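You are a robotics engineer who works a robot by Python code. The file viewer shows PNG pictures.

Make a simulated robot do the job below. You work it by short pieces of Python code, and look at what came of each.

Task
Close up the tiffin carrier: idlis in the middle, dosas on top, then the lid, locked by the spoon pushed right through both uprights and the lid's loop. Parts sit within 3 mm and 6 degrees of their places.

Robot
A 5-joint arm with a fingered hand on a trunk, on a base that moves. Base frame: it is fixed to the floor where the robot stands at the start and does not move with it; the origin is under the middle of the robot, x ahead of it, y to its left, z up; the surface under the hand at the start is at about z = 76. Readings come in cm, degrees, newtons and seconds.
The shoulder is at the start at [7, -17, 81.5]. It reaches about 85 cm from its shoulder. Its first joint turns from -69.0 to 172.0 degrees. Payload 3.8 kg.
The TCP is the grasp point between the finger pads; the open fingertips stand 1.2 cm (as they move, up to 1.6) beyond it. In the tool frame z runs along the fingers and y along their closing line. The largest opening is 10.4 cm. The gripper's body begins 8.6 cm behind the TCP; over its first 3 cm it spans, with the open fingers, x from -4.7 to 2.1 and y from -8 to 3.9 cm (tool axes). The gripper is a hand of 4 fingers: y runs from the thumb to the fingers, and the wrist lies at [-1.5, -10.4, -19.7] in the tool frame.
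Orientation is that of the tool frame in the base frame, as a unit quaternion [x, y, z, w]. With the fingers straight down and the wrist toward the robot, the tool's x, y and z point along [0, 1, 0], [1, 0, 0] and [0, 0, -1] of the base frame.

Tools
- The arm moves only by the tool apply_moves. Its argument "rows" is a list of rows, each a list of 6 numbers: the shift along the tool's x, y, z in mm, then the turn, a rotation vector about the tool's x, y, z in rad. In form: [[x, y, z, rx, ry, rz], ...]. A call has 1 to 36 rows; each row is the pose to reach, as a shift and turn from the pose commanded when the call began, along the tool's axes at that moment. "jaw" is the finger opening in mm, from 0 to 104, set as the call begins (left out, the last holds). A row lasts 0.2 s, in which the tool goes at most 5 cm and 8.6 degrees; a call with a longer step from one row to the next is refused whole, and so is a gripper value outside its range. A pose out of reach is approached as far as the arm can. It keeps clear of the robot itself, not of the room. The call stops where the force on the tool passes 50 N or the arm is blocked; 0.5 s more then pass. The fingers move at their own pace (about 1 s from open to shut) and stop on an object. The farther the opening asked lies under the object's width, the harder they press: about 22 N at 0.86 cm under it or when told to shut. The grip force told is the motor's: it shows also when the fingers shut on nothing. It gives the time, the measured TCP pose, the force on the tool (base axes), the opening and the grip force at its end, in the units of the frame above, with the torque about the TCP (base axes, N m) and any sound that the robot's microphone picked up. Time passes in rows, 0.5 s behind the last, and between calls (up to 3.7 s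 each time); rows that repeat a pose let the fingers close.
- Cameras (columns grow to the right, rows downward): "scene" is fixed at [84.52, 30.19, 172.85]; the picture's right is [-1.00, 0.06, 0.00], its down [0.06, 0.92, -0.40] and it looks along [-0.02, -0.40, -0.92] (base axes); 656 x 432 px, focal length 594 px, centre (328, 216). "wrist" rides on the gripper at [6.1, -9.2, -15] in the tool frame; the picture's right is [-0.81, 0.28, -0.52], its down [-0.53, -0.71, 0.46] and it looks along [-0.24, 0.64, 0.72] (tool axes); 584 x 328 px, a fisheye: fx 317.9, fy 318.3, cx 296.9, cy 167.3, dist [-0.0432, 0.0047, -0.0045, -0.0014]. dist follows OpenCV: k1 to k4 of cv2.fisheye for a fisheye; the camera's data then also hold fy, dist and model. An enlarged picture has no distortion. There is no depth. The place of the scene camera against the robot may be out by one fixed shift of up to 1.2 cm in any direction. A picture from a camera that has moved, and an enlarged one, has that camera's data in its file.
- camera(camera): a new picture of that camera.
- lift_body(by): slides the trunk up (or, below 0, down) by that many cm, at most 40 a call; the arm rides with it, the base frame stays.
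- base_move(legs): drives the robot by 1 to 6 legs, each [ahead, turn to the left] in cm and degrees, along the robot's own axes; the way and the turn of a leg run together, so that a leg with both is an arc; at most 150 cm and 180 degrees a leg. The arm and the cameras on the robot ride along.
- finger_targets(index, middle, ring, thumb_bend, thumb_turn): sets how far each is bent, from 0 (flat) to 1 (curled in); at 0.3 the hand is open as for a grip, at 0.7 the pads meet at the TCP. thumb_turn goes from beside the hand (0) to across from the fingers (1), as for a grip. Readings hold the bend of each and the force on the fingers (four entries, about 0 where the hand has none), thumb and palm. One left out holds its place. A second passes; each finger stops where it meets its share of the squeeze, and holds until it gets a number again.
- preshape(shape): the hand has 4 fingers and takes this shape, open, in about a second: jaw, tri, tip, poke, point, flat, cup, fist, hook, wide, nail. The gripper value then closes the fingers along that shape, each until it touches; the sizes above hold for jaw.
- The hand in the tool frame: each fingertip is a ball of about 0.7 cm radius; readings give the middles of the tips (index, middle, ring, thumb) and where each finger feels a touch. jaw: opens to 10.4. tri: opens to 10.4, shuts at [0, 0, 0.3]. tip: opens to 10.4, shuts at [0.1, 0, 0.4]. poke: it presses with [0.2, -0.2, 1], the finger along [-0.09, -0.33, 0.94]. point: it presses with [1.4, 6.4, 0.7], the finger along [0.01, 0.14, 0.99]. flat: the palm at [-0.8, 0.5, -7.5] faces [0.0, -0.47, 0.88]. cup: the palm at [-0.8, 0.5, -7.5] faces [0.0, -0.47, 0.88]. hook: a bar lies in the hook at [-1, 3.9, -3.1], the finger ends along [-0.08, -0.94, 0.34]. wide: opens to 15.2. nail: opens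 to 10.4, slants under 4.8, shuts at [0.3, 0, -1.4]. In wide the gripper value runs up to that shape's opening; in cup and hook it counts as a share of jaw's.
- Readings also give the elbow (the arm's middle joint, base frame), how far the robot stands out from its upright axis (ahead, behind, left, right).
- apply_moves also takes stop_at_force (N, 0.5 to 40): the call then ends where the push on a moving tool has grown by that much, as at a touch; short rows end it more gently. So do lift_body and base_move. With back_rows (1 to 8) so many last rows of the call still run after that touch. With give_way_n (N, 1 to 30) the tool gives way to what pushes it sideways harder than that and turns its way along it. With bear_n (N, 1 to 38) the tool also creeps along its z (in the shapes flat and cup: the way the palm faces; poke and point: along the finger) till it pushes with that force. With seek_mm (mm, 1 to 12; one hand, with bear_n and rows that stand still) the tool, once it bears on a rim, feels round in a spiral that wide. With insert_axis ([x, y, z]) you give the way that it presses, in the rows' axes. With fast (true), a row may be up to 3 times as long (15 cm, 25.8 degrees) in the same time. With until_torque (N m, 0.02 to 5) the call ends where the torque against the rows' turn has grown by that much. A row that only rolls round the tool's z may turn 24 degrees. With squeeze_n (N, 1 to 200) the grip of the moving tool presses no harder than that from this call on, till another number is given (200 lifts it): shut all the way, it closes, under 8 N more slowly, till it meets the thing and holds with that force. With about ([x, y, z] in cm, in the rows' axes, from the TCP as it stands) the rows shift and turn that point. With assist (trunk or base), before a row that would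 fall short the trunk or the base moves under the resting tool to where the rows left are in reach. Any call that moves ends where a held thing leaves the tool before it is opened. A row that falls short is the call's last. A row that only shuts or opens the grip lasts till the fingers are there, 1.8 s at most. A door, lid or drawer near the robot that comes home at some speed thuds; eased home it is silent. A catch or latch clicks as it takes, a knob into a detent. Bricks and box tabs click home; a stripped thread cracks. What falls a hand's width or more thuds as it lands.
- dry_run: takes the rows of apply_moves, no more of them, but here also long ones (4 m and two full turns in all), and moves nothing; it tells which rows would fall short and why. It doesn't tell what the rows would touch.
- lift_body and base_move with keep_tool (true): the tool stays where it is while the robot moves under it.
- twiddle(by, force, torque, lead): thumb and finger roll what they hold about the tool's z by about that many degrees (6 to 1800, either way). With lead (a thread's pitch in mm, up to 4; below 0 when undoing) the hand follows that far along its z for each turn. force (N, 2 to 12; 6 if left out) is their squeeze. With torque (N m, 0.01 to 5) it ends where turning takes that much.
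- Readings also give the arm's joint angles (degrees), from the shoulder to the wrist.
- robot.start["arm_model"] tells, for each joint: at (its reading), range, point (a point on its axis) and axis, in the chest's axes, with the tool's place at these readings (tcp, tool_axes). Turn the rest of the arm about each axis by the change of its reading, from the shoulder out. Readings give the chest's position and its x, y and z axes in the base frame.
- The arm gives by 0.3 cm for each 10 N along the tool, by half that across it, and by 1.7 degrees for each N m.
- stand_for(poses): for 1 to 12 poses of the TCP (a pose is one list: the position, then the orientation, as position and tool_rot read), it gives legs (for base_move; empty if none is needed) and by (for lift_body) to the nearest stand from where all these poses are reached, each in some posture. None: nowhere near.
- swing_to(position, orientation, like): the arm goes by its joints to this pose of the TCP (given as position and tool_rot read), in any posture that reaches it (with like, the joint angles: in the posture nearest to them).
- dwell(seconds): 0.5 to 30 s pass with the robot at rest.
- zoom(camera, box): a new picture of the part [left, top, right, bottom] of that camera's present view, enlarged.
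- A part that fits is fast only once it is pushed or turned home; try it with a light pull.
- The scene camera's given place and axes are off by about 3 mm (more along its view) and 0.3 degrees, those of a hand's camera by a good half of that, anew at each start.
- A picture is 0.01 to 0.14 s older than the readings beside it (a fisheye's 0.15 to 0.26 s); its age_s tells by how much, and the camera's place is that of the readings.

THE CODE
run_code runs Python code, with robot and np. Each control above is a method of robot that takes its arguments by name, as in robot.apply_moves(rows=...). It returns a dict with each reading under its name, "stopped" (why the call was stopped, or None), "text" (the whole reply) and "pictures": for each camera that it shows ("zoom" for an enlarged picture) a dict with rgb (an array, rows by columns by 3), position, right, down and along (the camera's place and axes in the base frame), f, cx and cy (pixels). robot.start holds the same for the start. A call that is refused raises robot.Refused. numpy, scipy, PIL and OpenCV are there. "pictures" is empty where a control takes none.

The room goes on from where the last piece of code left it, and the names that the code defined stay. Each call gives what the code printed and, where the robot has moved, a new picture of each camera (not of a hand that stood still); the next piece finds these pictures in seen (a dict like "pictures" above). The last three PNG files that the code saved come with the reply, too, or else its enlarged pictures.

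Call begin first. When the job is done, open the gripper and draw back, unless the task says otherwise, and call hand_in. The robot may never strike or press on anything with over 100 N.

Request:
begin()

```text
The code runs in /workdir/runs/start0.
time: 0.0
position: [59.17, -9.36, 107.6]
tool_rot: [0.707, 0.707, 0.0, -0.001]
ft_force: [0.6, -0.2, -0.9]
moment: [-0.01, 0.02, -0.01]
finger_gap: 10.34
grip_force: 0.1
shape: jaw
bend: [0.3, 0.3, 0.3, 0.3, 0.97]
finger forces: [0.0, 0.0, 0.0, 0.1, 0.0, 0.0]
fingertips: [[0.6, 5.75, 0.3], [-1.03, 5.9, 0.45], [-2.77, 5.84, -0.06], [0.0, -5.86, 0.21]]
joint angles: [126.9, -5.7, 0.0, 23.6, 0.0, -113.5, 5.7]
elbow: [32.34, -13.72, 104.11]
trunk travel left (down, up): [-26.7, 67.3]
robot x, y, heading: [-0.11, 0.05, 0.1]
stands out: [66.7, 27.2, 30.9, 30.9]
chest position: [0.07, 0.1, 81.45]
chest axes: [[1.0, 0.0, 0.0], [0.0, 1.0, 0.0001], [0.0, -0.0001, 1.0]]
at 0 s; pictures: scene, wrist
```

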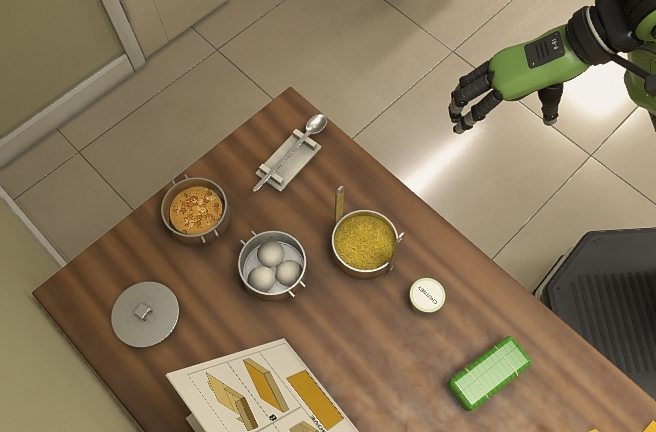

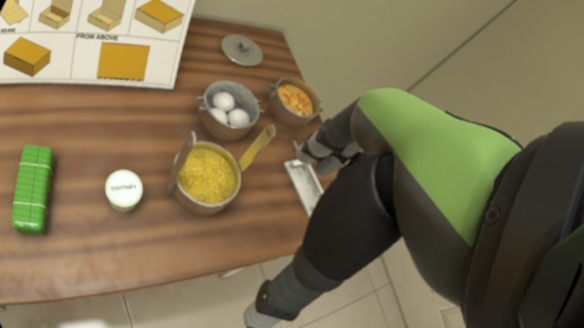

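```python
import json
from PIL import Image
print({k:v for k,v in robot.start.items() if k not in('pictures','text')})
for k,p in robot.start['pictures'].items():
    print(k,{a:b for a,b in p.items() if a!='rgb'})
a=robot.zoom(camera='scene',box=[310,170,430,290])
b=robot.zoom(camera='scene',box=[150,160,320,310])
c=robot.zoom(camera='scene',box=[230,100,350,210])
for x in (a,b,c):
    print(x['pictures']['zoom']['rgb'].shape,{a:b for a,b in x['pictures']['zoom'].items() if a!='rgb'})
```

```text
{'stopped': None, 'time': 0.0, 'position': [59.17, -9.36, 107.6], 'tool_rot': [0.707, 0.707, 0.0, -0.001], 'ft_force': [0.6, -0.2, -0.9], 'moment': [-0.01, 0.02, -0.01], 'finger_gap': 10.34, 'grip_force': 0.1, 'shape': 'jaw', 'bend': [0.3, 0.3, 0.3, 0.3, 0.97], 'finger forces': [0.0, 0.0, 0.0, 0.1, 0.0, 0.0], 'fingertips': [[0.6, 5.75, 0.3], [-1.03, 5.9, 0.45], [-2.77, 5.84, -0.06], [0.0, -5.86, 0.21]], 'joint angles': [126.9, -5.7, 0.0, 23.6, 0.0, -113.5, 5.7], 'elbow': [32.34, -13.72, 104.11], 'trunk travel left (down, up)': [-26.7, 67.3], 'robot x, y, heading': [-0.11, 0.05, 0.1], 'stands out': [66.7, 27.2, 30.9, 30.9], 'chest position': [0.07, 0.1, 81.45], 'chest axes': [[1.0, 0.0, 0.0], [0.0, 1.0, 0.0001], [0.0, -0.0001, 1.0]], 'arm_model': {'at': [126.95, -5.72, 0.0, 23.56, 0.0, -113.51, 5.73], 'range': [[-66.0, 170.0], [-23.0, 147.0], [0.0, 0.0], [2.0, 144.0], [0.0, 0.0], [-115.0, 115.0], [-172.0, 172.0]], 'point': [[7.0, -10.03, 0.01], [7.0, -16.95, 0.01], [15.1, -15.93, 6.1], [32.21, -13.56, 22.68], [39.22, -12.61, 29.09], [48.64, -10.85, 45.82], [51.95, -10.85, 41.42]], 'axis': [[0.0, -1.0, 0.0001], [0.6011, -0.0001, -0.7992], [0.0, 0.0, 0.0], [0.0797, -0.995, 0.06], [0.0, 0.0, 0.0], [0.0797, -0.995, 0.06], [0.6017, 0.0, -0.7987]], 'slides': [False, False, False, False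, False, False, False], 'tcp': [59.08, -9.35, 26.09], 'tool_axes': [[0.0, 1.0, 0.0], [1.0, 0.0, -0.0001], [-0.0001, 0.0, -1.0]]}}
scene {'position': array([ 84.52,  30.19, 172.85]), 'right': array([-0.998 ,  0.0625,  0.    ]), 'down': array([ 0.0574,  0.9166, -0.3957]), 'along': array([-0.0247, -0.395 , -0.9184]), 'f': 593.5, 'cx': 328.0, 'cy': 216.0, 'age_s': 0.071}
wrist {'position': array([ 49.83,  -3.29, 122.44]), 'right': array([ 0.2753, -0.8101,  0.5176]), 'down': array([-0.7138, -0.533 , -0.4545]), 'along': array([ 0.644 , -0.2443, -0.7249]), 'f': 317.9, 'cx': 296.9, 'cy': 167.3, 'fy': 318.3, 'dist': array([-0.0432,  0.0047, -0.0045, -0.0014]), 'model': 'fisheye', 'age_s': 0.212}
(432, 656, 3) {'position': array([ 84.52,  30.19, 172.85]), 'right': array([-0.998 ,  0.0625,  0.    ]), 'down': array([ 0.0574,  0.9166, -0.3957]), 'along': array([-0.0247, -0.395 , -0.9184]), 'f': 2136.4, 'cx': 176.8, 'cy': 165.6, 'age_s': 0.071}
(432, 656, 3) {'position': array([ 84.52,  30.19, 172.85]), 'right': array([-0.998 ,  0.0625,  0.    ]), 'down': array([ 0.0574,  0.9166, -0.3957]), 'along': array([-0.0247, -0.395 , -0.9184]), 'f': 1709.2, 'cx': 595.8, 'cy': 161.3, 'age_s': 0.071}
(432, 656, 3) {'position': array([ 84.52,  30.19, 172.85]), 'right': array([-0.998 ,  0.0625,  0.    ]), 'down': array([ 0.0574,  0.9166, -0.3957]), 'along': array([-0.0247, -0.395 , -0.9184]), 'f': 2330.7, 'cx': 477.2, 'cy': 455.6, 'age_s': 0.071}
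at 0 s; pictures: 002_zoom.png, 003_zoom.png, 004_zoom.png
```

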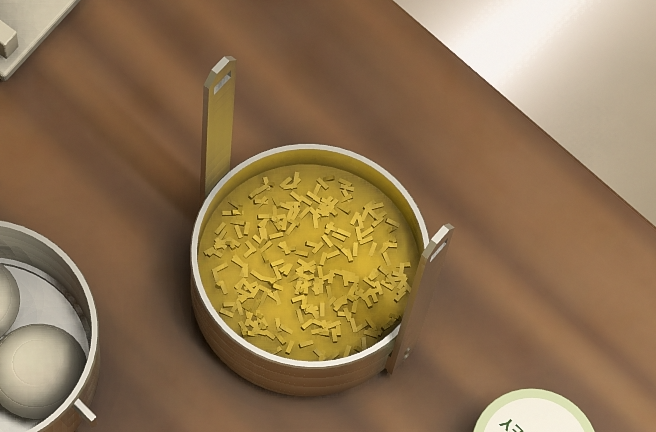

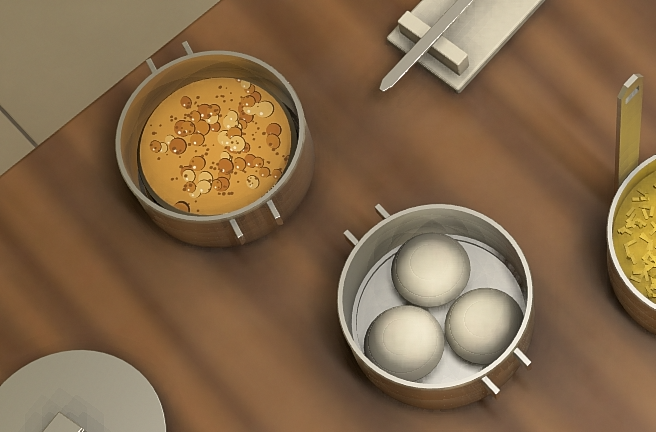

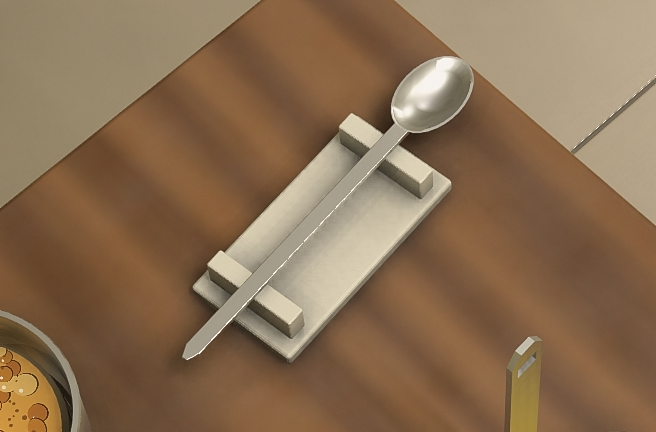

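```python
a=robot.zoom(camera='scene',box=[100,275,200,355])
b=robot.zoom(camera='scene',box=[315,175,425,285])
c=robot.zoom(camera='wrist',box=[150,20,340,230])
for x in (a,b,c):
    print(x['pictures']['zoom']['rgb'].shape,{a:b for a,b in x['pictures']['zoom'].items() if a!='rgb'})
import os; print(os.listdir('.'))
```

```text
(432, 656, 3) {'position': array([ 84.52,  30.19, 172.85]), 'right': array([-0.998 ,  0.0625,  0.    ]), 'down': array([ 0.0574,  0.9166, -0.3957]), 'along': array([-0.0247, -0.395 , -0.9184]), 'f': 3204.7, 'cx': 1289.2, 'cy': -318.6, 'age_s': 0.071}
(432, 656, 3) {'position': array([ 84.52,  30.19, 172.85]), 'right': array([-0.998 ,  0.0625,  0.    ]), 'down': array([ 0.0574,  0.9166, -0.3957]), 'along': array([-0.0247, -0.395 , -0.9184]), 'f': 2330.7, 'cx': 163.1, 'cy': 161.0, 'age_s': 0.071}
(584, 584, 3) {'position': array([ 49.83,  -3.29, 122.44]), 'right': array([ 0.2753, -0.8101,  0.5176]), 'down': array([-0.7138, -0.533 , -0.4545]), 'along': array([ 0.644 , -0.2443, -0.7249]), 'f': 753.8, 'cx': 445.2, 'cy': 419.4, 'age_s': 0.212}
['now.json', '.link', '.new', '.mark', '.shown', 'printed.txt', 'pics']
at 0 s; pictures: 005_zoom.png, 006_zoom.png, 007_zoom.png
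```

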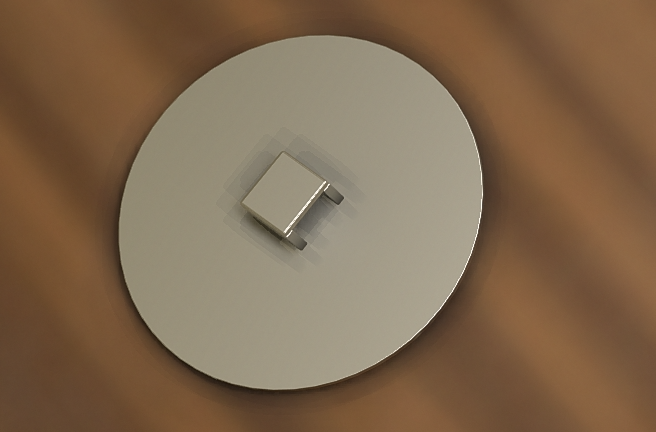

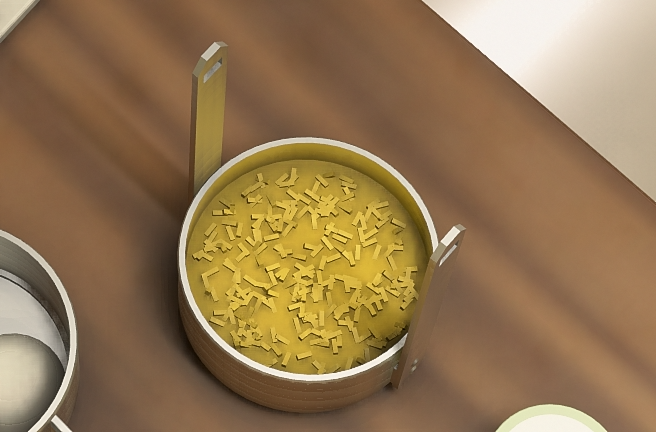

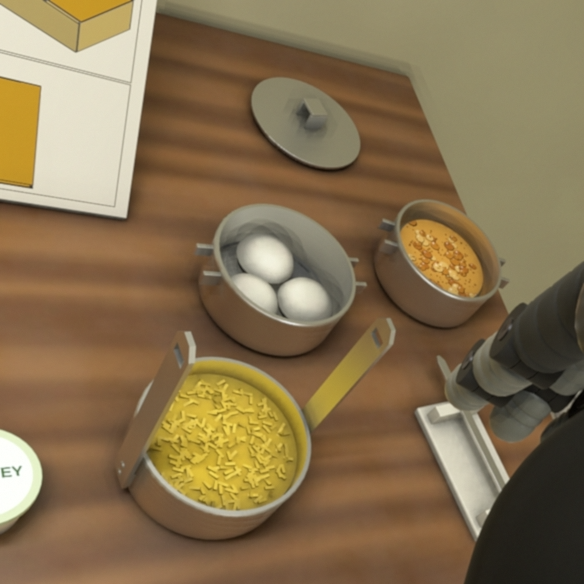

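```python
import cv2
from scipy.spatial.transform import Rotation as Ro
from scipy.optimize import least_squares
np.set_printoptions(precision=2,suppress=True,linewidth=160)
def ray(p,u,v):
    if p.get('model')=='fisheye':
        K=np.array([[p['f'],0,p['cx']],[0,p['fy'],p['cy']],[0,0,1.]])
        x,y=cv2.fisheye.undistortPoints(np.array([[[u,v]]],float),K,np.array(p['dist'],float))[0,0]
    else:
        x=(u-p['cx'])/p['f'];y=(v-p['cy'])/p['f']
    d=x*np.array(p['right'])+y*np.array(p['down'])+np.array(p['along'])
    return np.array(p['position'],float),d/np.linalg.norm(d)
def hit(p,u,v,z):
    o,d=ray(p,u,v);return o+d*(z-o[2])/d[2]
def proj(p,P):
    P=np.atleast_2d(P)-np.array(p['position'])
    c=np.stack([P@np.array(p['right']),P@np.array(p['down']),P@np.array(p['along'])],1)
    if p.get('model')=='fisheye':
        r=np.hypot(c[:,0],c[:,1]);th=np.arctan2(r,c[:,2]);k=p['dist']
        td=th*(1+k[0]*th**2+k[1]*th**4+k[2]*th**6+k[3]*th**8)
        return np.stack([p['cx']+p['f']*td*c[:,0]/r,p['cy']+p['fy']*td*c[:,1]/r],1)
    return np.stack([p['cx']+p['f']*c[:,0]/c[:,2],p['cy']+p['f']*c[:,1]/c[:,2]],1)
def tri(*obs):
    A=np.zeros((3,3));b=np.zeros(3);rs=[ray(*o) for o in obs]
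    for o,d in rs:
        M=np.eye(3)-np.outer(d,d);A+=M;b+=M@o
    X=np.linalg.solve(A,b)
    return X,[round(float(np.linalg.norm(np.cross(X-o,d))),2) for o,d in rs]
Zlid=a['pictures']['zoom'];Zbase=b['pictures']['zoom'];W0=c['pictures']['zoom']
S0=robot.start['pictures']['scene']
Ztier=dict(S0);Ztier.update(f=1709.2,cx=595.8,cy=161.3)
Zsp=dict(S0);Zsp.update(f=2330.7,cx=477.2,cy=455.6)
print('table',[hit(S0,*q,76) for q in [(291,88),(656,402),(33,293),(140,432)]])
print('upr far',tri((Zbase,216,45),(W0,386,320)))
print('upr near',tri((Zbase,455,227),(W0,186,333)))
print('upr near bottom',tri((Zbase,398,388),(W0,124,488)))
print('lid loop',tri((Zlid,284,193),(W0,314,107)))
print('idli lugs',tri((Ztier,347,232),(W0,366,284)),tri((Ztier,378,206),(W0,358,260)),tri((Ztier,497,392),(W0,203,274)),tri((Ztier,528,364),(W0,197,246)))
print('spoon tip',tri((Zsp,185,358),(W0,439,356)))
print('tray corner',tri((Zsp,291,359),(W0,417,408)))
for n,q in dict(base=(364,241),idli=(272,262),dosa=(194,206)).items(): print(n,hit(S0,*q,81))
print('lid',hit(S0,145,314,77),'spoon',hit(Zsp,185,358,78),hit(Zsp,400,130,78),hit(Zsp,463,58,78))
print('chutney',hit(S0,427,294,80),'card',hit(S0,283,339,76),hit(S0,167,374,76))
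```

```text
table [array([ 87.44, -39.17,  76.  ]), array([32.65, 23.39, 76.  ]), array([132.34,  -0.49,  76.  ]), array([112.99,  22.79,  76.  ])]
upr far (array([79.95, -8.31, 93.08]), [0.45, 0.45])
upr near (array([71.69, -0.34, 93.32]), [0.39, 0.39])
upr near bottom (array([72.25, -0.68, 74.43]), [0.08, 0.08])
lid loop (array([113.01,   4.7 ,  78.27]), [0.37, 0.37])
idli lugs (array([97.06, -7.16, 77.99]), [0.19, 0.19]) (array([94.41, -6.02, 82.61]), [0.6, 0.6]) (array([88.49,  3.3 , 77.66]), [0.04, 0.04]) (array([86.32,  3.63, 82.59]), [0.48, 0.48])
spoon tip (array([ 94.74, -15.8 ,  78.37]), [0.21, 0.21])
tray corner (array([ 90.09, -16.33,  76.54]), [0.22, 0.22])
base [76.38 -4.45 81.  ]
idli [91.67 -1.73 81.  ]
dosa [104.63 -12.58  81.  ]
lid [113.02   4.57  77.  ] spoon [ 94.83 -16.22  78.  ] [ 84.56 -27.52  78.  ] [ 81.35 -31.31  78.  ]
chutney [66.95  4.92 80.  ] card [90.61  9.88 76.  ] [109.24  14.3   76.  ]
at 0 s; pictures: none, as the robot has not moved
```

```python
AM=robot.start['arm_model']
at=np.array(AM['at']);PT=np.array(AM['point']);AX=np.array(AM['axis']);RG=np.array(AM['range'])
R0=np.array(AM['tool_axes']).T
JI=[0,1,3,5,6]
def fk(q5):
    R=np.eye(3);t=np.zeros(3);pts=[]
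    for j,q in zip(JI,q5):
        pts.append(R@PT[j]+t)
        Rj=Ro.from_rotvec(AX[j]/np.linalg.norm(AX[j])*np.radians(q-at[j])).as_matrix()
        t=t+R@(PT[j]-Rj@PT[j]);R=R@Rj
    return R@np.array(AM['tcp'])+t,R@R0,pts
print(fk([0,0,0,0,0]))
def Rdown(yaw):
    c,s=np.cos(np.radians(yaw)),np.sin(np.radians(yaw))
    return np.array([[-s,c,0],[c,s,0],[0,0,-1.]]).T
last=robot.start
def pose(r=None):
    r=r or last
    return np.array(r['position']),Ro.from_quat(r['tool_rot']).as_matrix()
def row_to(P,R,frm=None):
    p0,Rr=frm or pose()
    return list(Rr.T@(np.array(P)-p0)*10)+list(Ro.from_matrix(Rr.T@R).as_rotvec())
p0,Rr=pose()
for d,yaw in [((0,0,5),0),((0,0,-5),0),((0,0,-15),0),((5,0,0),0),((0,5,0),0),((0,-8,0),0),((0,0,0),15),((0,0,0),-15),((0,0,0),45),((0,0,0),-45)]:
    r=robot.dry_run(rows=[row_to(p0+d,Rdown(yaw))])
    print(d,yaw,r['text'])
print('floor',[hit(S0,*q,0) for q in [(0,172),(135,70),(150,60),(228,0),(0,190),(62,262)]])
print('base',[hit(S0,*q,20) for q in [(535,293),(582,234),(656,228)]])
```

```text
(array([  3.46, -15.45, -84.33]), array([[-0. ,  0.8, -0.6],
       [ 1. , -0. , -0. ],
       [-0. , -0.6, -0.8]]), [array([  7.  , -10.03,   0.01]), array([  7.  , -16.95,   0.01]), array([  9.96, -16.95, -33.93]), array([  7.  , -16.95, -62.29]), array([  6.99, -16.95, -67.79])])
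(0, 0, 5) 0 would fall short: row 1 (row 1: the arm is stretched; short by 4.5 cm and 0.0 degrees; the last pose is in reach with the trunk moved by 5.0 cm; with assist the robot looks for a place from which the rows are in reach)
fingertips at the last pose, as now bent (base frame): [[64.9, -8.8, 112.3], [65.0, -10.5, 112.2], [65.0, -12.2, 112.6], [53.2, -9.4, 112.4]]
(0, 0, -5) 0 would fall short: row 1 (row 1: joint 4 at its end (1 is at the shoulder); short by 4.5 cm and 0.0 degrees; the last pose is in reach with the trunk moved by -5.0 cm; with assist the robot looks for a place from which the rows are in reach)
fingertips at the last pose, as now bent (base frame): [[64.9, -8.8, 102.3], [65.0, -10.5, 102.2], [65.0, -12.2, 102.6], [53.2, -9.4, 102.4]]
(0, 0, -15) 0 would fall short: row 1 (row 1: joint 4 at its end (1 is at the shoulder); short by 14.5 cm and 0.0 degrees; the last pose is in reach with the trunk moved by -15.0 cm; with assist the robot looks for a place from which the rows are in reach)
fingertips at the last pose, as now bent (base frame): [[64.9, -8.8, 92.3], [65.0, -10.5, 92.2], [65.0, -12.2, 92.6], [53.2, -9.4, 92.4]]
(5, 0, 0) 0 would fall short: row 1 (row 1: the arm is stretched; short by 4.3 cm and 0.0 degrees; the last pose is in reach with the trunk moved by 5.0 cm; with assist the robot looks for a place from which the rows are in reach)
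fingertips at the last pose, as now bent (base frame): [[69.9, -8.8, 107.3], [70.0, -10.5, 107.2], [70.0, -12.2, 107.6], [58.2, -9.4, 107.4]]
(0, 5, 0) 0 would fall short: row 1 (row 1: the arm is stretched; short by 1.1 cm and 0.0 degrees; no clear posture reaches the last pose from here; with assist the robot looks for a place from which the rows are in reach)
fingertips at the last pose, as now bent (base frame): [[64.9, -3.8, 107.3], [65.0, -5.5, 107.2], [65.0, -7.2, 107.6], [53.2, -4.4, 107.4]]
(0, -8, 0) 0 every row is in reach
fingertips at the last pose, as now bent (base frame): [[64.9, -16.8, 107.3], [65.0, -18.5, 107.2], [65.0, -20.2, 107.6], [53.2, -17.4, 107.4]]
(0, 0, 0) 15 would fall short: row 1 (row 1: joint 4 at its end (1 is at the shoulder); short by 0.2 cm and 13.0 degrees; no clear posture reaches the last pose from here; with assist the robot looks for a place from which the rows are in reach)
fingertips at the last pose, as now bent (base frame): [[64.5, -7.3, 107.3], [65.1, -8.9, 107.2], [65.5, -10.5, 107.6], [53.4, -10.9, 107.4]]
(0, 0, 0) -15 would fall short: row 1 (row 1: joint 3 at its end (1 is at the shoulder); short by 0.2 cm and 13.0 degrees; no clear posture reaches the last pose from here; with assist the robot looks for a place from which the rows are in reach)
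fingertips at the last pose, as now bent (base frame): [[64.8, -10.3, 107.3], [64.5, -12.0, 107.2], [64.1, -13.6, 107.6], [53.4, -7.8, 107.4]]
(0, 0, 0) 45 would fall short: row 1 (row 1: joint 4 at its end (1 is at the shoulder); short by 0.2 cm and 43.0 degrees; no clear posture reaches the last pose from here; with assist the robot looks for a place from which the rows are in reach)
fingertips at the last pose, as now bent (base frame): [[62.8, -4.8, 107.3], [64.0, -6.0, 107.2], [65.2, -7.2, 107.6], [54.9, -13.5, 107.4]]
(0, 0, 0) -45 would fall short: row 1 (row 1: joint 3 at its end (1 is at the shoulder); short by 0.2 cm and 43.0 degrees; no clear posture reaches the last pose from here; with assist the robot looks for a place from which the rows are in reach)
fingertips at the last pose, as now bent (base frame): [[63.6, -13.0, 107.3], [62.5, -14.3, 107.2], [61.3, -15.5, 107.6], [54.9, -5.2, 107.4]]
floor [array([186.12, -66.53,   0.  ]), array([ 144.67, -104.71,    0.  ]), array([ 139.6 , -108.76,    0.  ]), array([ 111.88, -134.79,    0.  ]), array([185.1 , -59.91,   0.  ]), array([162.3 , -33.91,   0.  ])]
base [array([26.94, -9.89, 20.  ]), array([ 10.58, -25.74,  20.  ]), array([-10.37, -26.23,  20.  ])]
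at 0 s; pictures: scene, wrist
```

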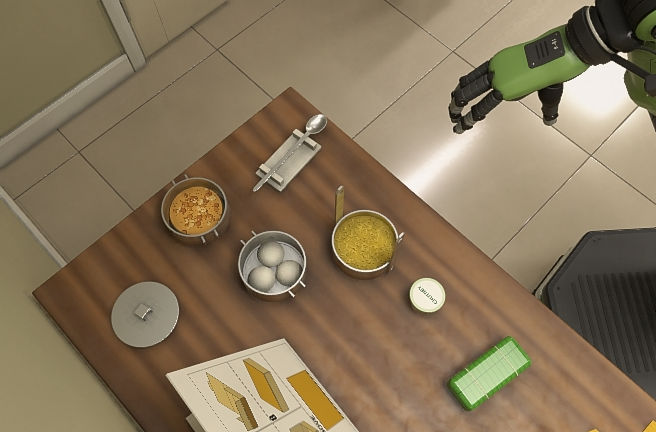

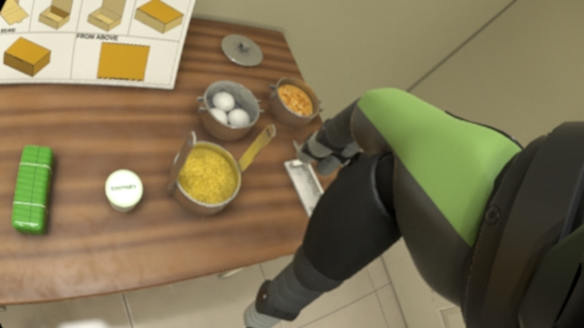

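```python
def PQ(P,R): return list(map(float,P))+list(map(float,Ro.from_matrix(R).as_quat()))
for n,ps in dict(base=[PQ([76,-4.4,z],Rdown(46)) for z in (84,100)],idli=[PQ([91.7,-1.7,z],Rdown(40)) for z in (79,100)],dosa=[PQ([104.6,-12.6,z],Rdown(20)) for z in (79,100)],lid=[PQ([113,4.6,z],Rdown(50)) for z in (78,)],spoon=[PQ([86,-26,78],Rdown(-42))]).items():
    r=robot.stand_for(poses=ps);print(n,r['text'])
```

```text
base legs: None
by: None
idli legs: None
by: None
dosa legs: [[0.0, -18.4], [47.43, 0.0], [0.0, 33.4]]
by: 40.0
lid legs: [[0.0, -29.7], [60.47, 0.0], [0.0, 59.7]]
by: 10.0
spoon legs: [[22.5, 0.0], [0.0, 15.0]]
by: 30.0
at 0 s; pictures: scene, wrist
```

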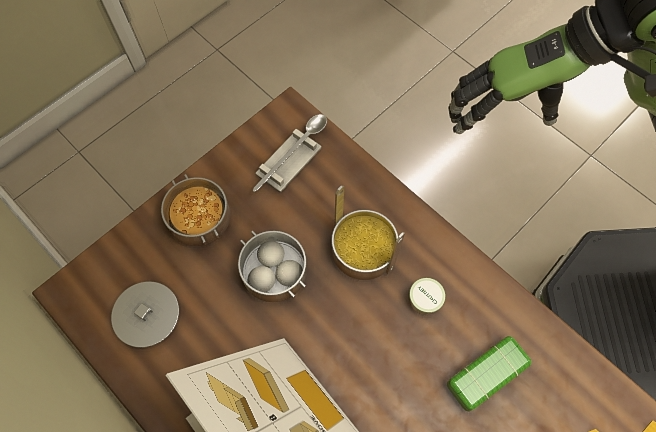

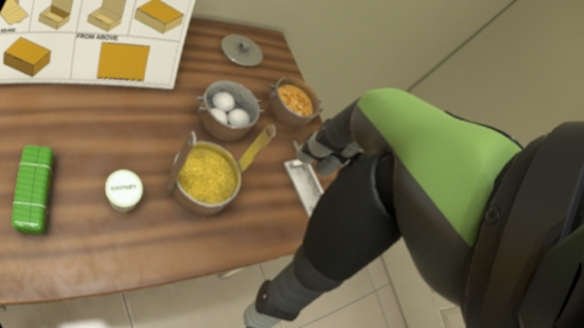

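```python
LO=RG[JI,0];HI=RG[JI,1]
def ik(xy,R,seeds=None,margin=3):
    out=[]
    def res(q):
        P,Rq,_=fk(q)
        return np.r_[P[:2]-xy,Ro.from_matrix(Rq.T@R).as_rotvec()*30]
    if seeds is None:
        seeds=[[j0,j1,j3,j0*-1-j3+37,0] for j0 in (0,40,80,120) for j1 in (5,40) for j3 in (50,)]
    for s in seeds:
        s=np.clip(s,LO+margin+.1,HI-margin-.1)
        o=least_squares(res,s,bounds=(LO+margin,HI-margin),xtol=1e-8,ftol=1e-8,max_nfev=60)
        if np.linalg.norm(o.fun)<0.02 and not any(np.abs(o.x-q).max()<1 for q,_ in out):
            out.append((o.x,fk(o.x)[0][2]))
    return out
# analytic: for given j0,j1,j3 and tool pointing down there is one free parameter; sample by (j0,j1,yaw-from-constraint,j3)
import time;t=time.time()
def down_from(j0,j1,j3):
    # solve j5,j6 so that tool z is down
    P,R,_=fk([j0,j1,j3,0,0]);outs=[]
    _,_,pts=fk([j0,j1,j3,0,0])
    a0=R@np.array([0,0.6017,0.7987])
    n=R@R0.T@np.zeros(3)
    a1=fk([j0,j1,j3,90,0])[1]@np.array([0,0.6017,0.7987])
    A=np.hypot(a0[2],a1[2]);
    if A<0.7987: return []
    ph=np.arctan2(a1[2],a0[2])
    for sg in (1,-1):
        j5=np.degrees(ph+sg*np.arccos(-0.7987/A));j5=(j5+180)%360-180
        if abs(j5)>112: continue
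        Rr=fk([j0,j1,j3,j5,0])[1];a=Rr@np.array([0,0.6017,0.7987])
        z=Rr[:,2]-a*(a@Rr[:,2]);d=np.array([0,0,-1.])-a*(-a[2])
        j6=np.degrees(np.arctan2(np.cross(z,d)@a,z@d))
        q=[j0,j1,j3,j5,j6];P,Rq,pts=fk(q)
        outs.append((q,P,np.degrees(np.arctan2(Rq[1,1],Rq[0,1])),Rq[2,2],pts))
    return outs
for j0 in (20,50,80,110):
  for j1 in (-15,0,20,40,60):
    for j3 in (15,60):
        for q,P,yaw,zz,pts in down_from(j0,j1,j3):
            if abs(yaw)<120: print(np.round(q),P,round(yaw),round(zz,2),'elbow above tcp',round(pts[2][2]-P[2]))
print(time.time()-t)
```

```text
[ 20. -15.  15.  -1. -24.] [ 43.37   4.84 -73.54] 25 -1.0 elbow above tcp 44
[ 20. -15.  60. -46. -24.] [ 57.07   1.89 -56.82] 25 -1.0 elbow above tcp 27
[20.  0. 15.  2.  0.] [ 45.67 -15.45 -75.53] 0 -1.0 elbow above tcp 45
[ 20.   0.  60. -43.   0.] [ 59.24 -15.45 -58.44] 0 -1.0 elbow above tcp 28
[20. 20. 15. -4. 32.] [ 43.45 -42.77 -72.01] -34 -1.0 elbow above tcp 43
[ 20.  20.  60. -49.  32.] [ 57.26 -38.86 -55.57] -34 -1.0 elbow above tcp 27
[ 50. -15.  15. -30. -16.] [ 66.61   4.82 -52.58] 25 -1.0 elbow above tcp 34
[ 50. -15.  60. -75. -16.] [ 70.12   1.87 -31.25] 25 -1.0 elbow above tcp 12
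[ 50.   0.  15. -28.   0.] [ 69.79 -15.45 -53.94] 0 -1.0 elbow above tcp 34
[ 50.   0.  60. -73.   0.] [ 73.01 -15.45 -32.35] 0 -1.0 elbow above tcp 13
[ 50.  20.  15. -32.  21.] [ 66.06 -42.62 -51.53] -33 -1.0 elbow above tcp 33
[ 50.  20.  60. -77.  21.] [ 69.8  -38.71 -30.39] -33 -1.0 elbow above tcp 12
[ 50.  40.  15. -44.  43.] [ 53.24 -66.15 -44.59] -70 -1.0 elbow above tcp 30
[ 50.  40.  60. -89.  43.] [ 58.5  -58.81 -24.73] -70 -1.0 elbow above tcp 10
[ 50.  60.  15. -66.  68.] [ 32.37 -80.78 -33.97] -116 -1.0 elbow above tcp 25
[  50.   60.   60. -111.   68.] [ 39.96 -70.9  -16.06] -116 -1.0 elbow above tcp 7
[ 80. -15.  15. -58.  -4.] [ 76.81   3.81 -22.81] 18 -1.0 elbow above tcp 20
[  80.  -15.   60. -103.   -4.] [69.19  0.86 -2.58] 18 -1.0 elbow above tcp 0
[ 80.   0.  15. -58.   0.] [ 79.89 -15.45 -23.18] 0 -1.0 elbow above tcp 20
[  80.    0.   60. -103.    0.] [ 71.88 -15.45  -2.88] 0 -1.0 elbow above tcp 0
[ 80.  20.  15. -59.   6.] [ 75.9  -41.11 -22.52] -24 -1.0 elbow above tcp 20
[  80.   20.   60. -104.    6.] [ 68.57 -37.2   -2.35] -24 -1.0 elbow above tcp 0
[ 80.  40.  15. -61.  11.] [ 63.23 -63.64 -20.65] -48 -1.0 elbow above tcp 19
[  80.   40.   60. -106.   11.] [ 57.85 -56.3   -0.82] -48 -1.0 elbow above tcp -1
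[ 80.  60.  15. -64.  14.] [ 43.65 -80.13 -17.78] -71 -1.0 elbow above tcp 18
[  80.   60.   60. -109.   14.] [ 41.26 -70.25   1.53] -71 -1.0 elbow above tcp -2
[110. -15.  15. -88.   8.] [70.98  1.95  7.78] 7 -1.0 elbow above tcp 6
[110.   0.  15. -88.   0.] [ 73.25 -15.44   8.51] 0 -1.0 elbow above tcp 6
[110.  20.  15. -87. -11.] [ 69.84 -38.5    7.23] -10 -1.0 elbow above tcp 6
[110.  40.  15. -86. -21.] [ 59.45 -59.18   3.55] -21 -1.0 elbow above tcp 8
[110.  60.  15. -82. -29.] [ 43.12 -75.34  -2.1 ] -34 -1.0 elbow above tcp 11
0.08670783042907715
at 0 s; pictures: none, as the robot has not moved
```

```python
print('card corner',tri((S0,283,339),(W0,128,217)))
print('idli lugs',tri((Ztier,347,232),(W0,358,260)),tri((Ztier,378,206),(W0,366,284)),tri((Ztier,497,392),(W0,197,246)),tri((Ztier,528,364),(W0,203,274)))
a=robot.zoom(camera='scene',box=[230,222,318,308]);Zi=a['pictures']['zoom']
a=robot.zoom(camera='scene',box=[150,168,238,254]);Zd=a['pictures']['zoom']
a=robot.zoom(camera='scene',box=[150,310,400,432]);Zc=a['pictures']['zoom']
```

```text
card corner (array([90.5 , 10.08, 76.21]), [0.17, 0.17])
idli lugs (array([96.6 , -5.81, 80.38]), [0.23, 0.23]) (array([94.8 , -7.32, 80.38]), [0.22, 0.22]) (array([88.28,  4.24, 80.26]), [0.26, 0.26]) (array([86.47,  2.73, 80.19]), [0.28, 0.28])
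at 0 s; pictures: 025_zoom.png, 026_zoom.png, 027_zoom.png
```

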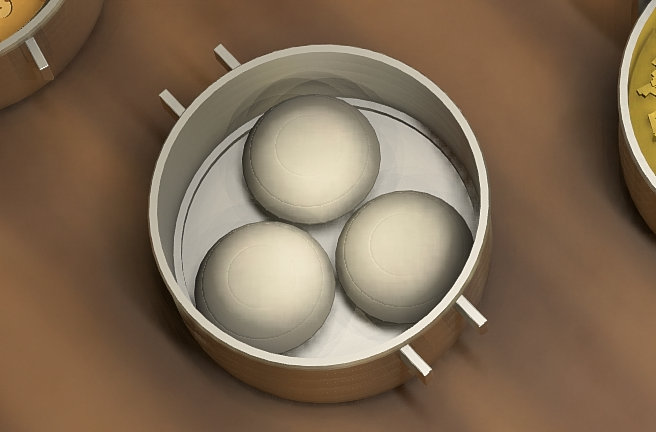

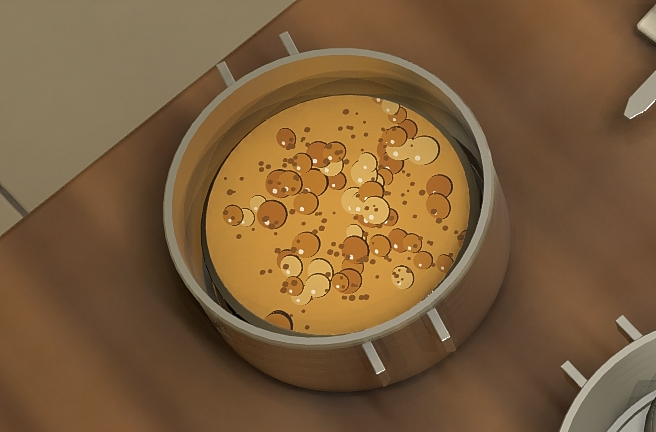

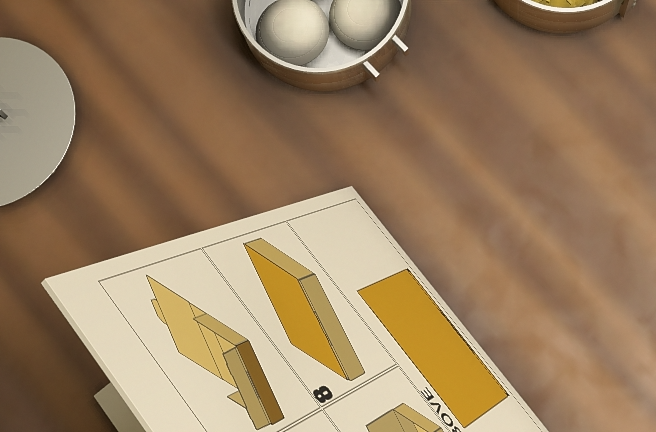

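```python
def hd(v): return np.degrees(np.arctan2(v[1],v[0]))
z=80.5
L=[hit(Zi,*q,z) for q in [(163,93),(219,46),(427,372),(484,321)]];print(L,(L[0]+L[1]+L[2]+L[3])/4,hd(L[0]+L[1]-L[2]-L[3])+90,np.linalg.norm(L[0]-L[1]),np.linalg.norm(L[0]-L[2]))
L=[hit(Zd,*q,z) for q in [(221,63),(284,33),(380,371),(446,337)]];print(L,(L[0]+L[1]+L[2]+L[3])/4,hd(L[0]+L[1]-L[2]-L[3])+90,np.linalg.norm(L[0]-L[1]),np.linalg.norm(L[0]-L[2]))
L=[hit(Zlid,*q,78.5) for q in [(285,152),(328,182),(285,234),(242,203)]];print(L,np.mean(L,0),hd(L[0]-L[1]+L[3]-L[2])+90,hd(L[2]-L[1]+L[3]-L[0]),np.linalg.norm(L[0]-L[1]),np.linalg.norm(L[1]-L[2]))
def Rz(a): return Ro.from_euler('z',a,degrees=True).as_matrix()
def ikw(P,R,base,seeds=None,margin=3):
    Rb=Rz(base[2]);xy=(Rb.T@(np.array(P)-np.array([base[0],base[1],0])))[:2]
    return [(q,P[2]-z) for q,z in ik(xy,Rb.T@R,seeds,margin)]
T=dict(car=([76,-4.4,84],46),idli=([91.5,-1.6,78.5],40),dosa=([104.7,-12.7,78.5],24))
for base in [(26,-50,70),(30,-50,70),(22,-46,66),(26,-52,72),(24,-54,72),(28,-56,76),(20,-50,66)]:
    print(base)
    for n,(P,y) in T.items():
        print('   ',n,[(np.round(q),round(z)) for q,z in ikw(P,Rdown(y),base,[[60,20,50,-70,20],[90,30,30,-80,0]])])
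```

```text
[array([96.74, -6.  , 80.5 ]), array([94.87, -7.56, 80.5 ]), array([88.39,  4.06, 80.5 ]), array([86.5 ,  2.49, 80.5 ])] [91.63 -1.75 80.5 ] 39.75810044915632 2.439572464798529 13.074692359974158
[array([108.57, -17.92,  80.5 ]), array([106.43, -18.95,  80.5 ]), array([102.85,  -6.14,  80.5 ]), array([100.68,  -7.22,  80.5 ])] [104.64 -12.56  80.5 ] 25.996479988600427 2.375933801920233 13.093536063271896
[array([113.16,   3.14,  78.5 ]), array([111.82,   4.15,  78.5 ]), array([113.01,   5.66,  78.5 ]), array([114.35,   4.63,  78.5 ])] [113.09   4.39  78.5 ] 52.863525668630004 51.598158725146746 1.6816930071933065 1.9249960902538084
(26, -50, 70)
    car [(array([ 21.,  15.,  71., -58.,  23.]), 135)]
    idli [(array([ 83.,  26.,  50., -97.,   5.]), 81)]
    dosa [(array([ 83.,  40.,  36., -84.,   8.]), 87)]
(30, -50, 70)
    car [(array([ 25.,  14., 101., -92.,  22.]), 118)]
    idli [(array([  79.,   24.,   62., -105.,    8.]), 81)]
    dosa [(array([ 81.,  39.,  51., -97.,   9.]), 82)]
(22, -46, 66)
    car []
    idli [(array([ 90.,  26.,  40., -93.,   0.]), 79)]
    dosa [(array([ 87.,  39.,  18., -68.,   3.]), 92)]
(26, -52, 72)
    car [(array([ 23.,  16.,  68., -58.,  24.]), 135)]
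    idli [(array([ 82.,  27.,  48., -94.,   6.]), 83)]
    dosa [(array([ 82.,  41.,  33., -80.,   9.]), 89)]
(24, -54, 72)
    car [(array([ 29.,  15.,  55., -50.,  23.]), 136)]
    idli [(array([ 82.,  27.,  36., -82.,   6.]), 89)]
    dosa []
(28, -56, 76)
    car [(array([ 26.,  18.,  76., -69.,  27.]), 128)]
    idli [(array([ 78.,  29.,  48., -91.,  10.]), 87)]
    dosa [(array([ 79.,  42.,  35., -80.,  13.]), 90)]
(20, -50, 66)
    car []
    idli [(array([ 87.,  25.,  22., -73.,   2.]), 90)]
    dosa []
at 0 s; pictures: none, as the robot has not moved
```

```python
def upd(r,show=True):
    global last
    last=r
    if show: print('t',r.get('time'),'P',r['position'],'yaw/tilt',np.round(ypr(pose(r)[1]),1),'F',r['ft_force'],'q',[r['joint angles'][i] for i in JI],'base',r['robot x, y, heading'],'chz',r['chest position'][2],'gap',r['finger_gap'],'grip',r['grip_force'],'STOP:' if r['stopped'] else '',r['stopped'] or '')
    return r
def ypr(R):
    yaw=hd(R[:,1]);E=Rdown(yaw).T@R
    v=np.degrees(Ro.from_matrix(E).as_rotvec());return [yaw,v[0],v[1]]
def curq(): return np.array([last['joint angles'][i] for i in JI])
def curbase():
    c=last['chest position'];ax=last['chest axes'][0]
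    return (c[0],c[1],hd(ax))
def wrap(a): return (a+180)%360-180
def stand(P,yaw,j0,j1,j3):
    o=[x for x in down_from(j0,j1,j3) if abs(x[2])<130][0]
    q,Pc,y=o[:3];h=yaw-y
    b=np.array(P)-Rz(h)@Pc
    return (b[0],b[1],h),b[2],np.array(q)
def legs_to(b,rev=None):
    x,y,h=curbase();d=np.array([b[0]-x,b[1]-y]);L=np.linalg.norm(d)
    if L<0.3: return [[0,float(wrap(b[2]-h))]]
    opts=[]
    for s in (1,-1):
        a=hd(d*s);t1=wrap(a-h);t2=wrap(b[2]-a)
        opts.append((abs(t1)+abs(t2),[[0,float(t1)],[float(s*L),0],[0,float(t2)]]))
    if rev is not None: return opts[int(rev)][1]
    return min(opts)[1]
b,cz,q=stand([91.6,-1.75,79.3],39.8,58,25,38);print(b,cz,q)
print(legs_to(b,False))
upd(robot.lift_body(by=15))
r=upd(robot.base_move(legs=legs_to(b,False)))
print(r['text'])
```

```text
(np.float64(32.23503396765478), np.float64(-61.91883959152606), np.float64(79.14140970506784)) 111.58937358175744 [ 58.    25.    38.   -63.5   21.86]
[[0, -62.58724288824284], [69.86362339887494, 0], [0, 141.7286525933107]]
t 2.3 P [59.1, -9.49, 122.67] yaw/tilt [-0.2  0.   0. ] F [-1.1, -0.7, -0.2] q [127.8, -5.7, 21.9, -112.7, 5.7] base [-0.11, 0.05, 0.1] chz 96.5 gap 10.34 grip 0.1  
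t 14.6 P [51.78, -5.05, 122.45] yaw/tilt [80.7 -0.1 -0.1] F [-0.2, 0.7, -0.3] q [127.6, -5.8, 22.3, -112.8, 5.8] base [32.72, -62.07, 80.9] chz 96.36 gap 10.34 grip 0.0  
time: 14.6
position: [51.78, -5.05, 122.45]
tool_rot: [0.081, 0.997, 0.001, 0.001]
ft_force: [-0.2, 0.7, -0.3]
moment: [0.0, -0.01, 0.0]
finger_gap: 10.34
grip_force: 0.0
shape: jaw
bend: [0.3, 0.3, 0.3, 0.3, 0.97]
finger forces: [0.0, 0.0, 0.0, 0.0, 0.0, 0.0]
fingertips: [[0.6, 5.75, 0.3], [-1.03, 5.9, 0.45], [-2.77, 5.84, -0.06], [0.0, -5.86, 0.21]]
joint angles: [127.6, -5.8, 0.0, 22.3, 0.0, -112.8, 5.8]
elbow: [51.38, -32.85, 119.31]
trunk travel left (down, up): [-41.6, 52.4]
robot x, y, heading: [32.72, -62.07, 80.9]
stands out: [66.7, 27.2, 30.9, 30.9]
chest position: [32.89, -61.98, 96.36]
chest axes: [[0.1618, 0.9868, -0.0001], [-0.9868, 0.1618, -0.0001], [-0.0001, 0.0001, 1.0]]
at 15 s; pictures: scene, wrist
```

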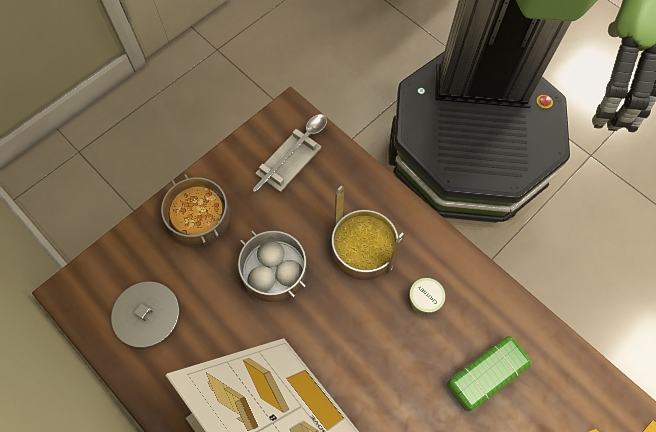

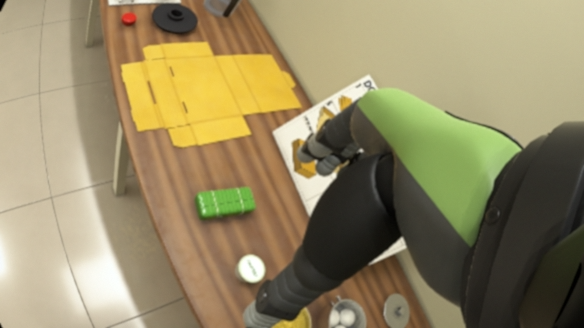

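```python
def q7(q): return [float(q[0]),float(q[1]),0.,float(q[2]),0.,float(q[3]),float(q[4])]
def fkw(q,chz=None):
    b=curbase();P,R,_=fk(q);Rb=Rz(b[2])
    return Rb@P+np.array([b[0],b[1],last['chest position'][2] if chz is None else chz]),Rb@R
def swing(q):
    P,R=fkw(q)
    return upd(robot.swing_to(position=list(map(float,P)),orientation=list(map(float,Ro.from_matrix(R).as_quat())),like=q7(q)))
def lift_to(chz,**k):
    r=last
    while abs(chz-last['chest position'][2])>0.05:
        d=chz-last['chest position'][2];dd=float(np.clip(d,-40,40))
        r=upd(robot.lift_body(by=dd,**k))
        if r['stopped'] or abs(d)<=40: break
    return r
sol=ikw([91.6,-1.75,108],Rdown(39.8),curbase(),[q]);print(sol)
lift_to(sol[0][1])
swing(sol[0][0])
print(fkw(curq()))
```

```text
[(array([ 55.3 ,  25.42,  32.27, -55.69,  23.97]), np.float64(145.4925165271837))]
t 19.6 P [51.87, -5.26, 162.57] yaw/tilt [80.7 -0.  -0.1] F [-0.3, -0.1, -0.1] q [127.9, -5.8, 21.7, -112.6, 5.8] base [32.72, -62.07, 80.8] chz 136.37 gap 10.34 grip 0.0  
t 21.2 P [51.75, -5.04, 171.66] yaw/tilt [80.7  0.   0. ] F [0.2, -1.2, -0.2] q [127.5, -5.9, 22.4, -112.8, 5.9] base [32.72, -62.07, 80.8] chz 145.44 gap 10.37 grip 0.0  
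t 24.5 P [91.68, -1.88, 107.8] yaw/tilt [39.6  0.   0. ] F [0.1, 0.4, 0.3] q [55.0, 25.4, 32.8, -56.0, 24.3] base [32.72, -62.07, 80.8] chz 145.45 gap 10.37 grip 0.0  
(array([ 91.57,  -1.9 , 107.93]), array([[-0.64,  0.77, -0.  ],
       [ 0.77,  0.64,  0.  ],
       [ 0.  , -0.  , -1.  ]]))
at 24 s; pictures: scene, wrist
```

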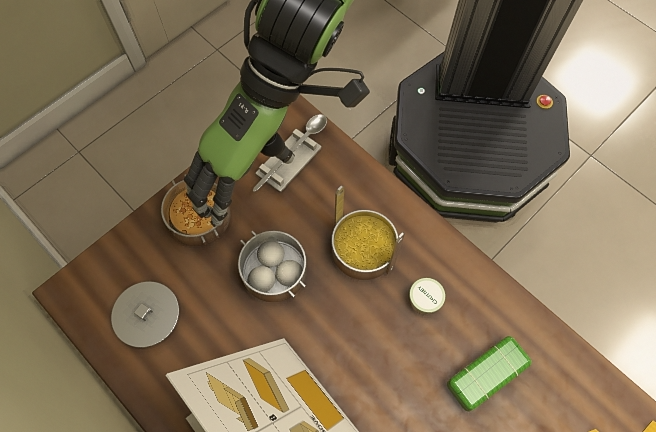

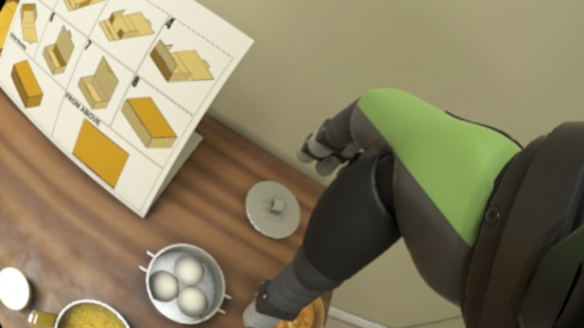

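```python
def Z(cam,box): return robot.zoom(camera=cam,box=[int(x) for x in box])['pictures']['zoom']
def ZP(cam,P,half):
    p=robot.camera(camera=cam)['pictures'][cam]
    u,v=proj(p,P)[0];H,W=p['rgb'].shape[:2]
    u=np.clip(u,half,W-half);v=np.clip(v,half,H-half)
    return Z(cam,[u-half,v-half,u+half,v+half])
cnt=[0]
def save(img,name=None):
    cnt[0]+=1;fn=name or f'v{cnt[0]:03d}.png';Image.fromarray(img).save(fn);return fn
def draw(p,pts=(),lines=(),s=1,col=(255,0,0)):
    im=p['rgb'].copy()
    if s!=1: im=cv2.resize(im,None,fx=s,fy=s,interpolation=cv2.INTER_CUBIC)
    for P in pts:
        u,v=proj(p,P)[0]*s;cv2.drawMarker(im,(int(round(u-.5)),int(round(v-.5))),col,cv2.MARKER_CROSS,9,1)
    for Ls in lines:
        uv=proj(p,Ls)*s-.5;cv2.polylines(im,[np.round(uv*16).astype(np.int32)],False,(0,255,255),1,cv2.LINE_AA,4)
    return im
def tips(r=None):
    r=r or last;P,R=pose(r);return [P+R@np.array(t) for t in r['fingertips']]
r=upd(robot.preshape(shape='wide'));print(r['fingertips'],r['bend'])
Wa=Z('wrist',[40,180,320,328])
h=Z('scene',[160,10,390,240])
P,R=pose()
save(draw(h,tips()+[P+R@np.array([6.1,-9.2,-15]),P+R@np.array([-1.5,-10.4,-19.7]),P],s=2))
save(Wa['rgb'])
```

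```text
t 25.4 P [91.7, -1.88, 107.81] yaw/tilt [39.6  0.   0. ] F [0.3, 1.4, 0.1] q [55.1, 25.3, 32.6, -55.9, 24.3] base [32.72, -62.07, 80.8] chz 145.45 gap 15.03 grip 0.0  
[[0.61, 8.2, -1.34], [-1.12, 8.17, -1.11], [-2.81, 7.82, -1.25], [0.14, -8.27, -1.44]] [0.14, 0.18, 0.16, 0.0, 1.0]
at 25 s; pictures: scene, wrist, v001.png, v002.png
```

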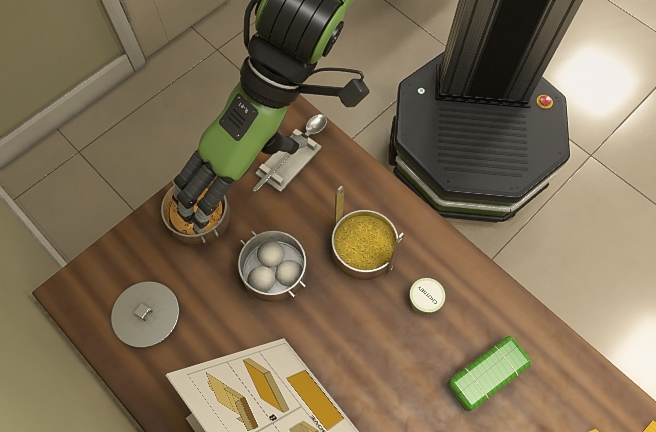

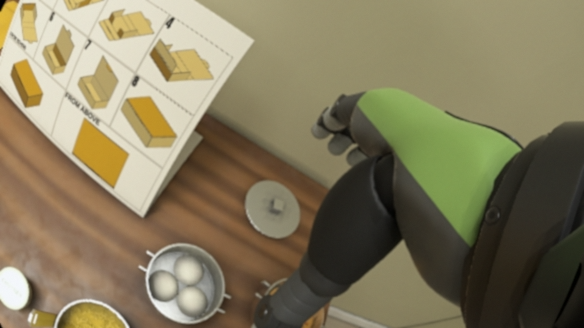

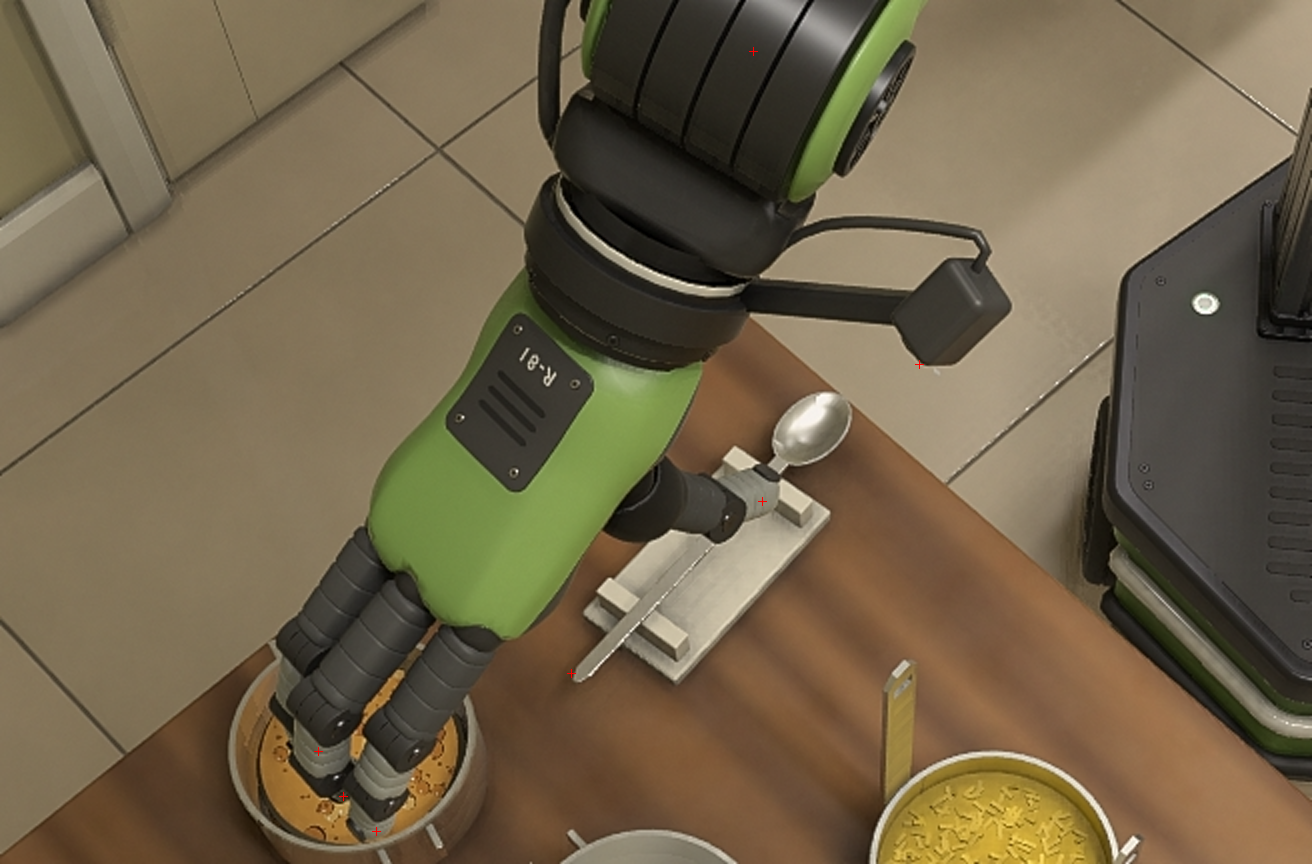

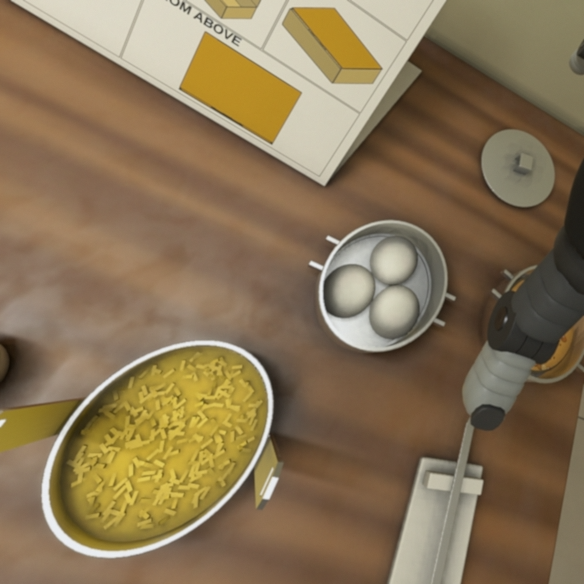

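```python
Wi1=ZP('wrist',[91.6,-1.75,80],55)
Wc1=Z('wrist',[20,270,170,328])
Sb=Z('scene',[318,178,424,284])
for p in (Wi1,Wc1): print({a:b for a,b in p.items() if a!='rgb'})
```

```text
{'position': array([ 80.64,  -2.95, 122.93]), 'right': array([ 0.73, -0.45,  0.51]), 'down': array([-0.21, -0.87, -0.46]), 'along': array([ 0.65,  0.22, -0.73]), 'f': 1222.8, 'cx': 795.2, 'cy': -197.1, 'age_s': 0.231}
{'position': array([ 80.64,  -2.95, 122.93]), 'right': array([ 0.73, -0.45,  0.51]), 'down': array([-0.21, -0.87, -0.46]), 'along': array([ 0.65,  0.22, -0.73]), 'f': 529.0, 'cx': 819.0, 'cy': -40.6, 'age_s': 0.231}
at 25 s; pictures: 040_zoom.png, 041_zoom.png, 042_zoom.png
```

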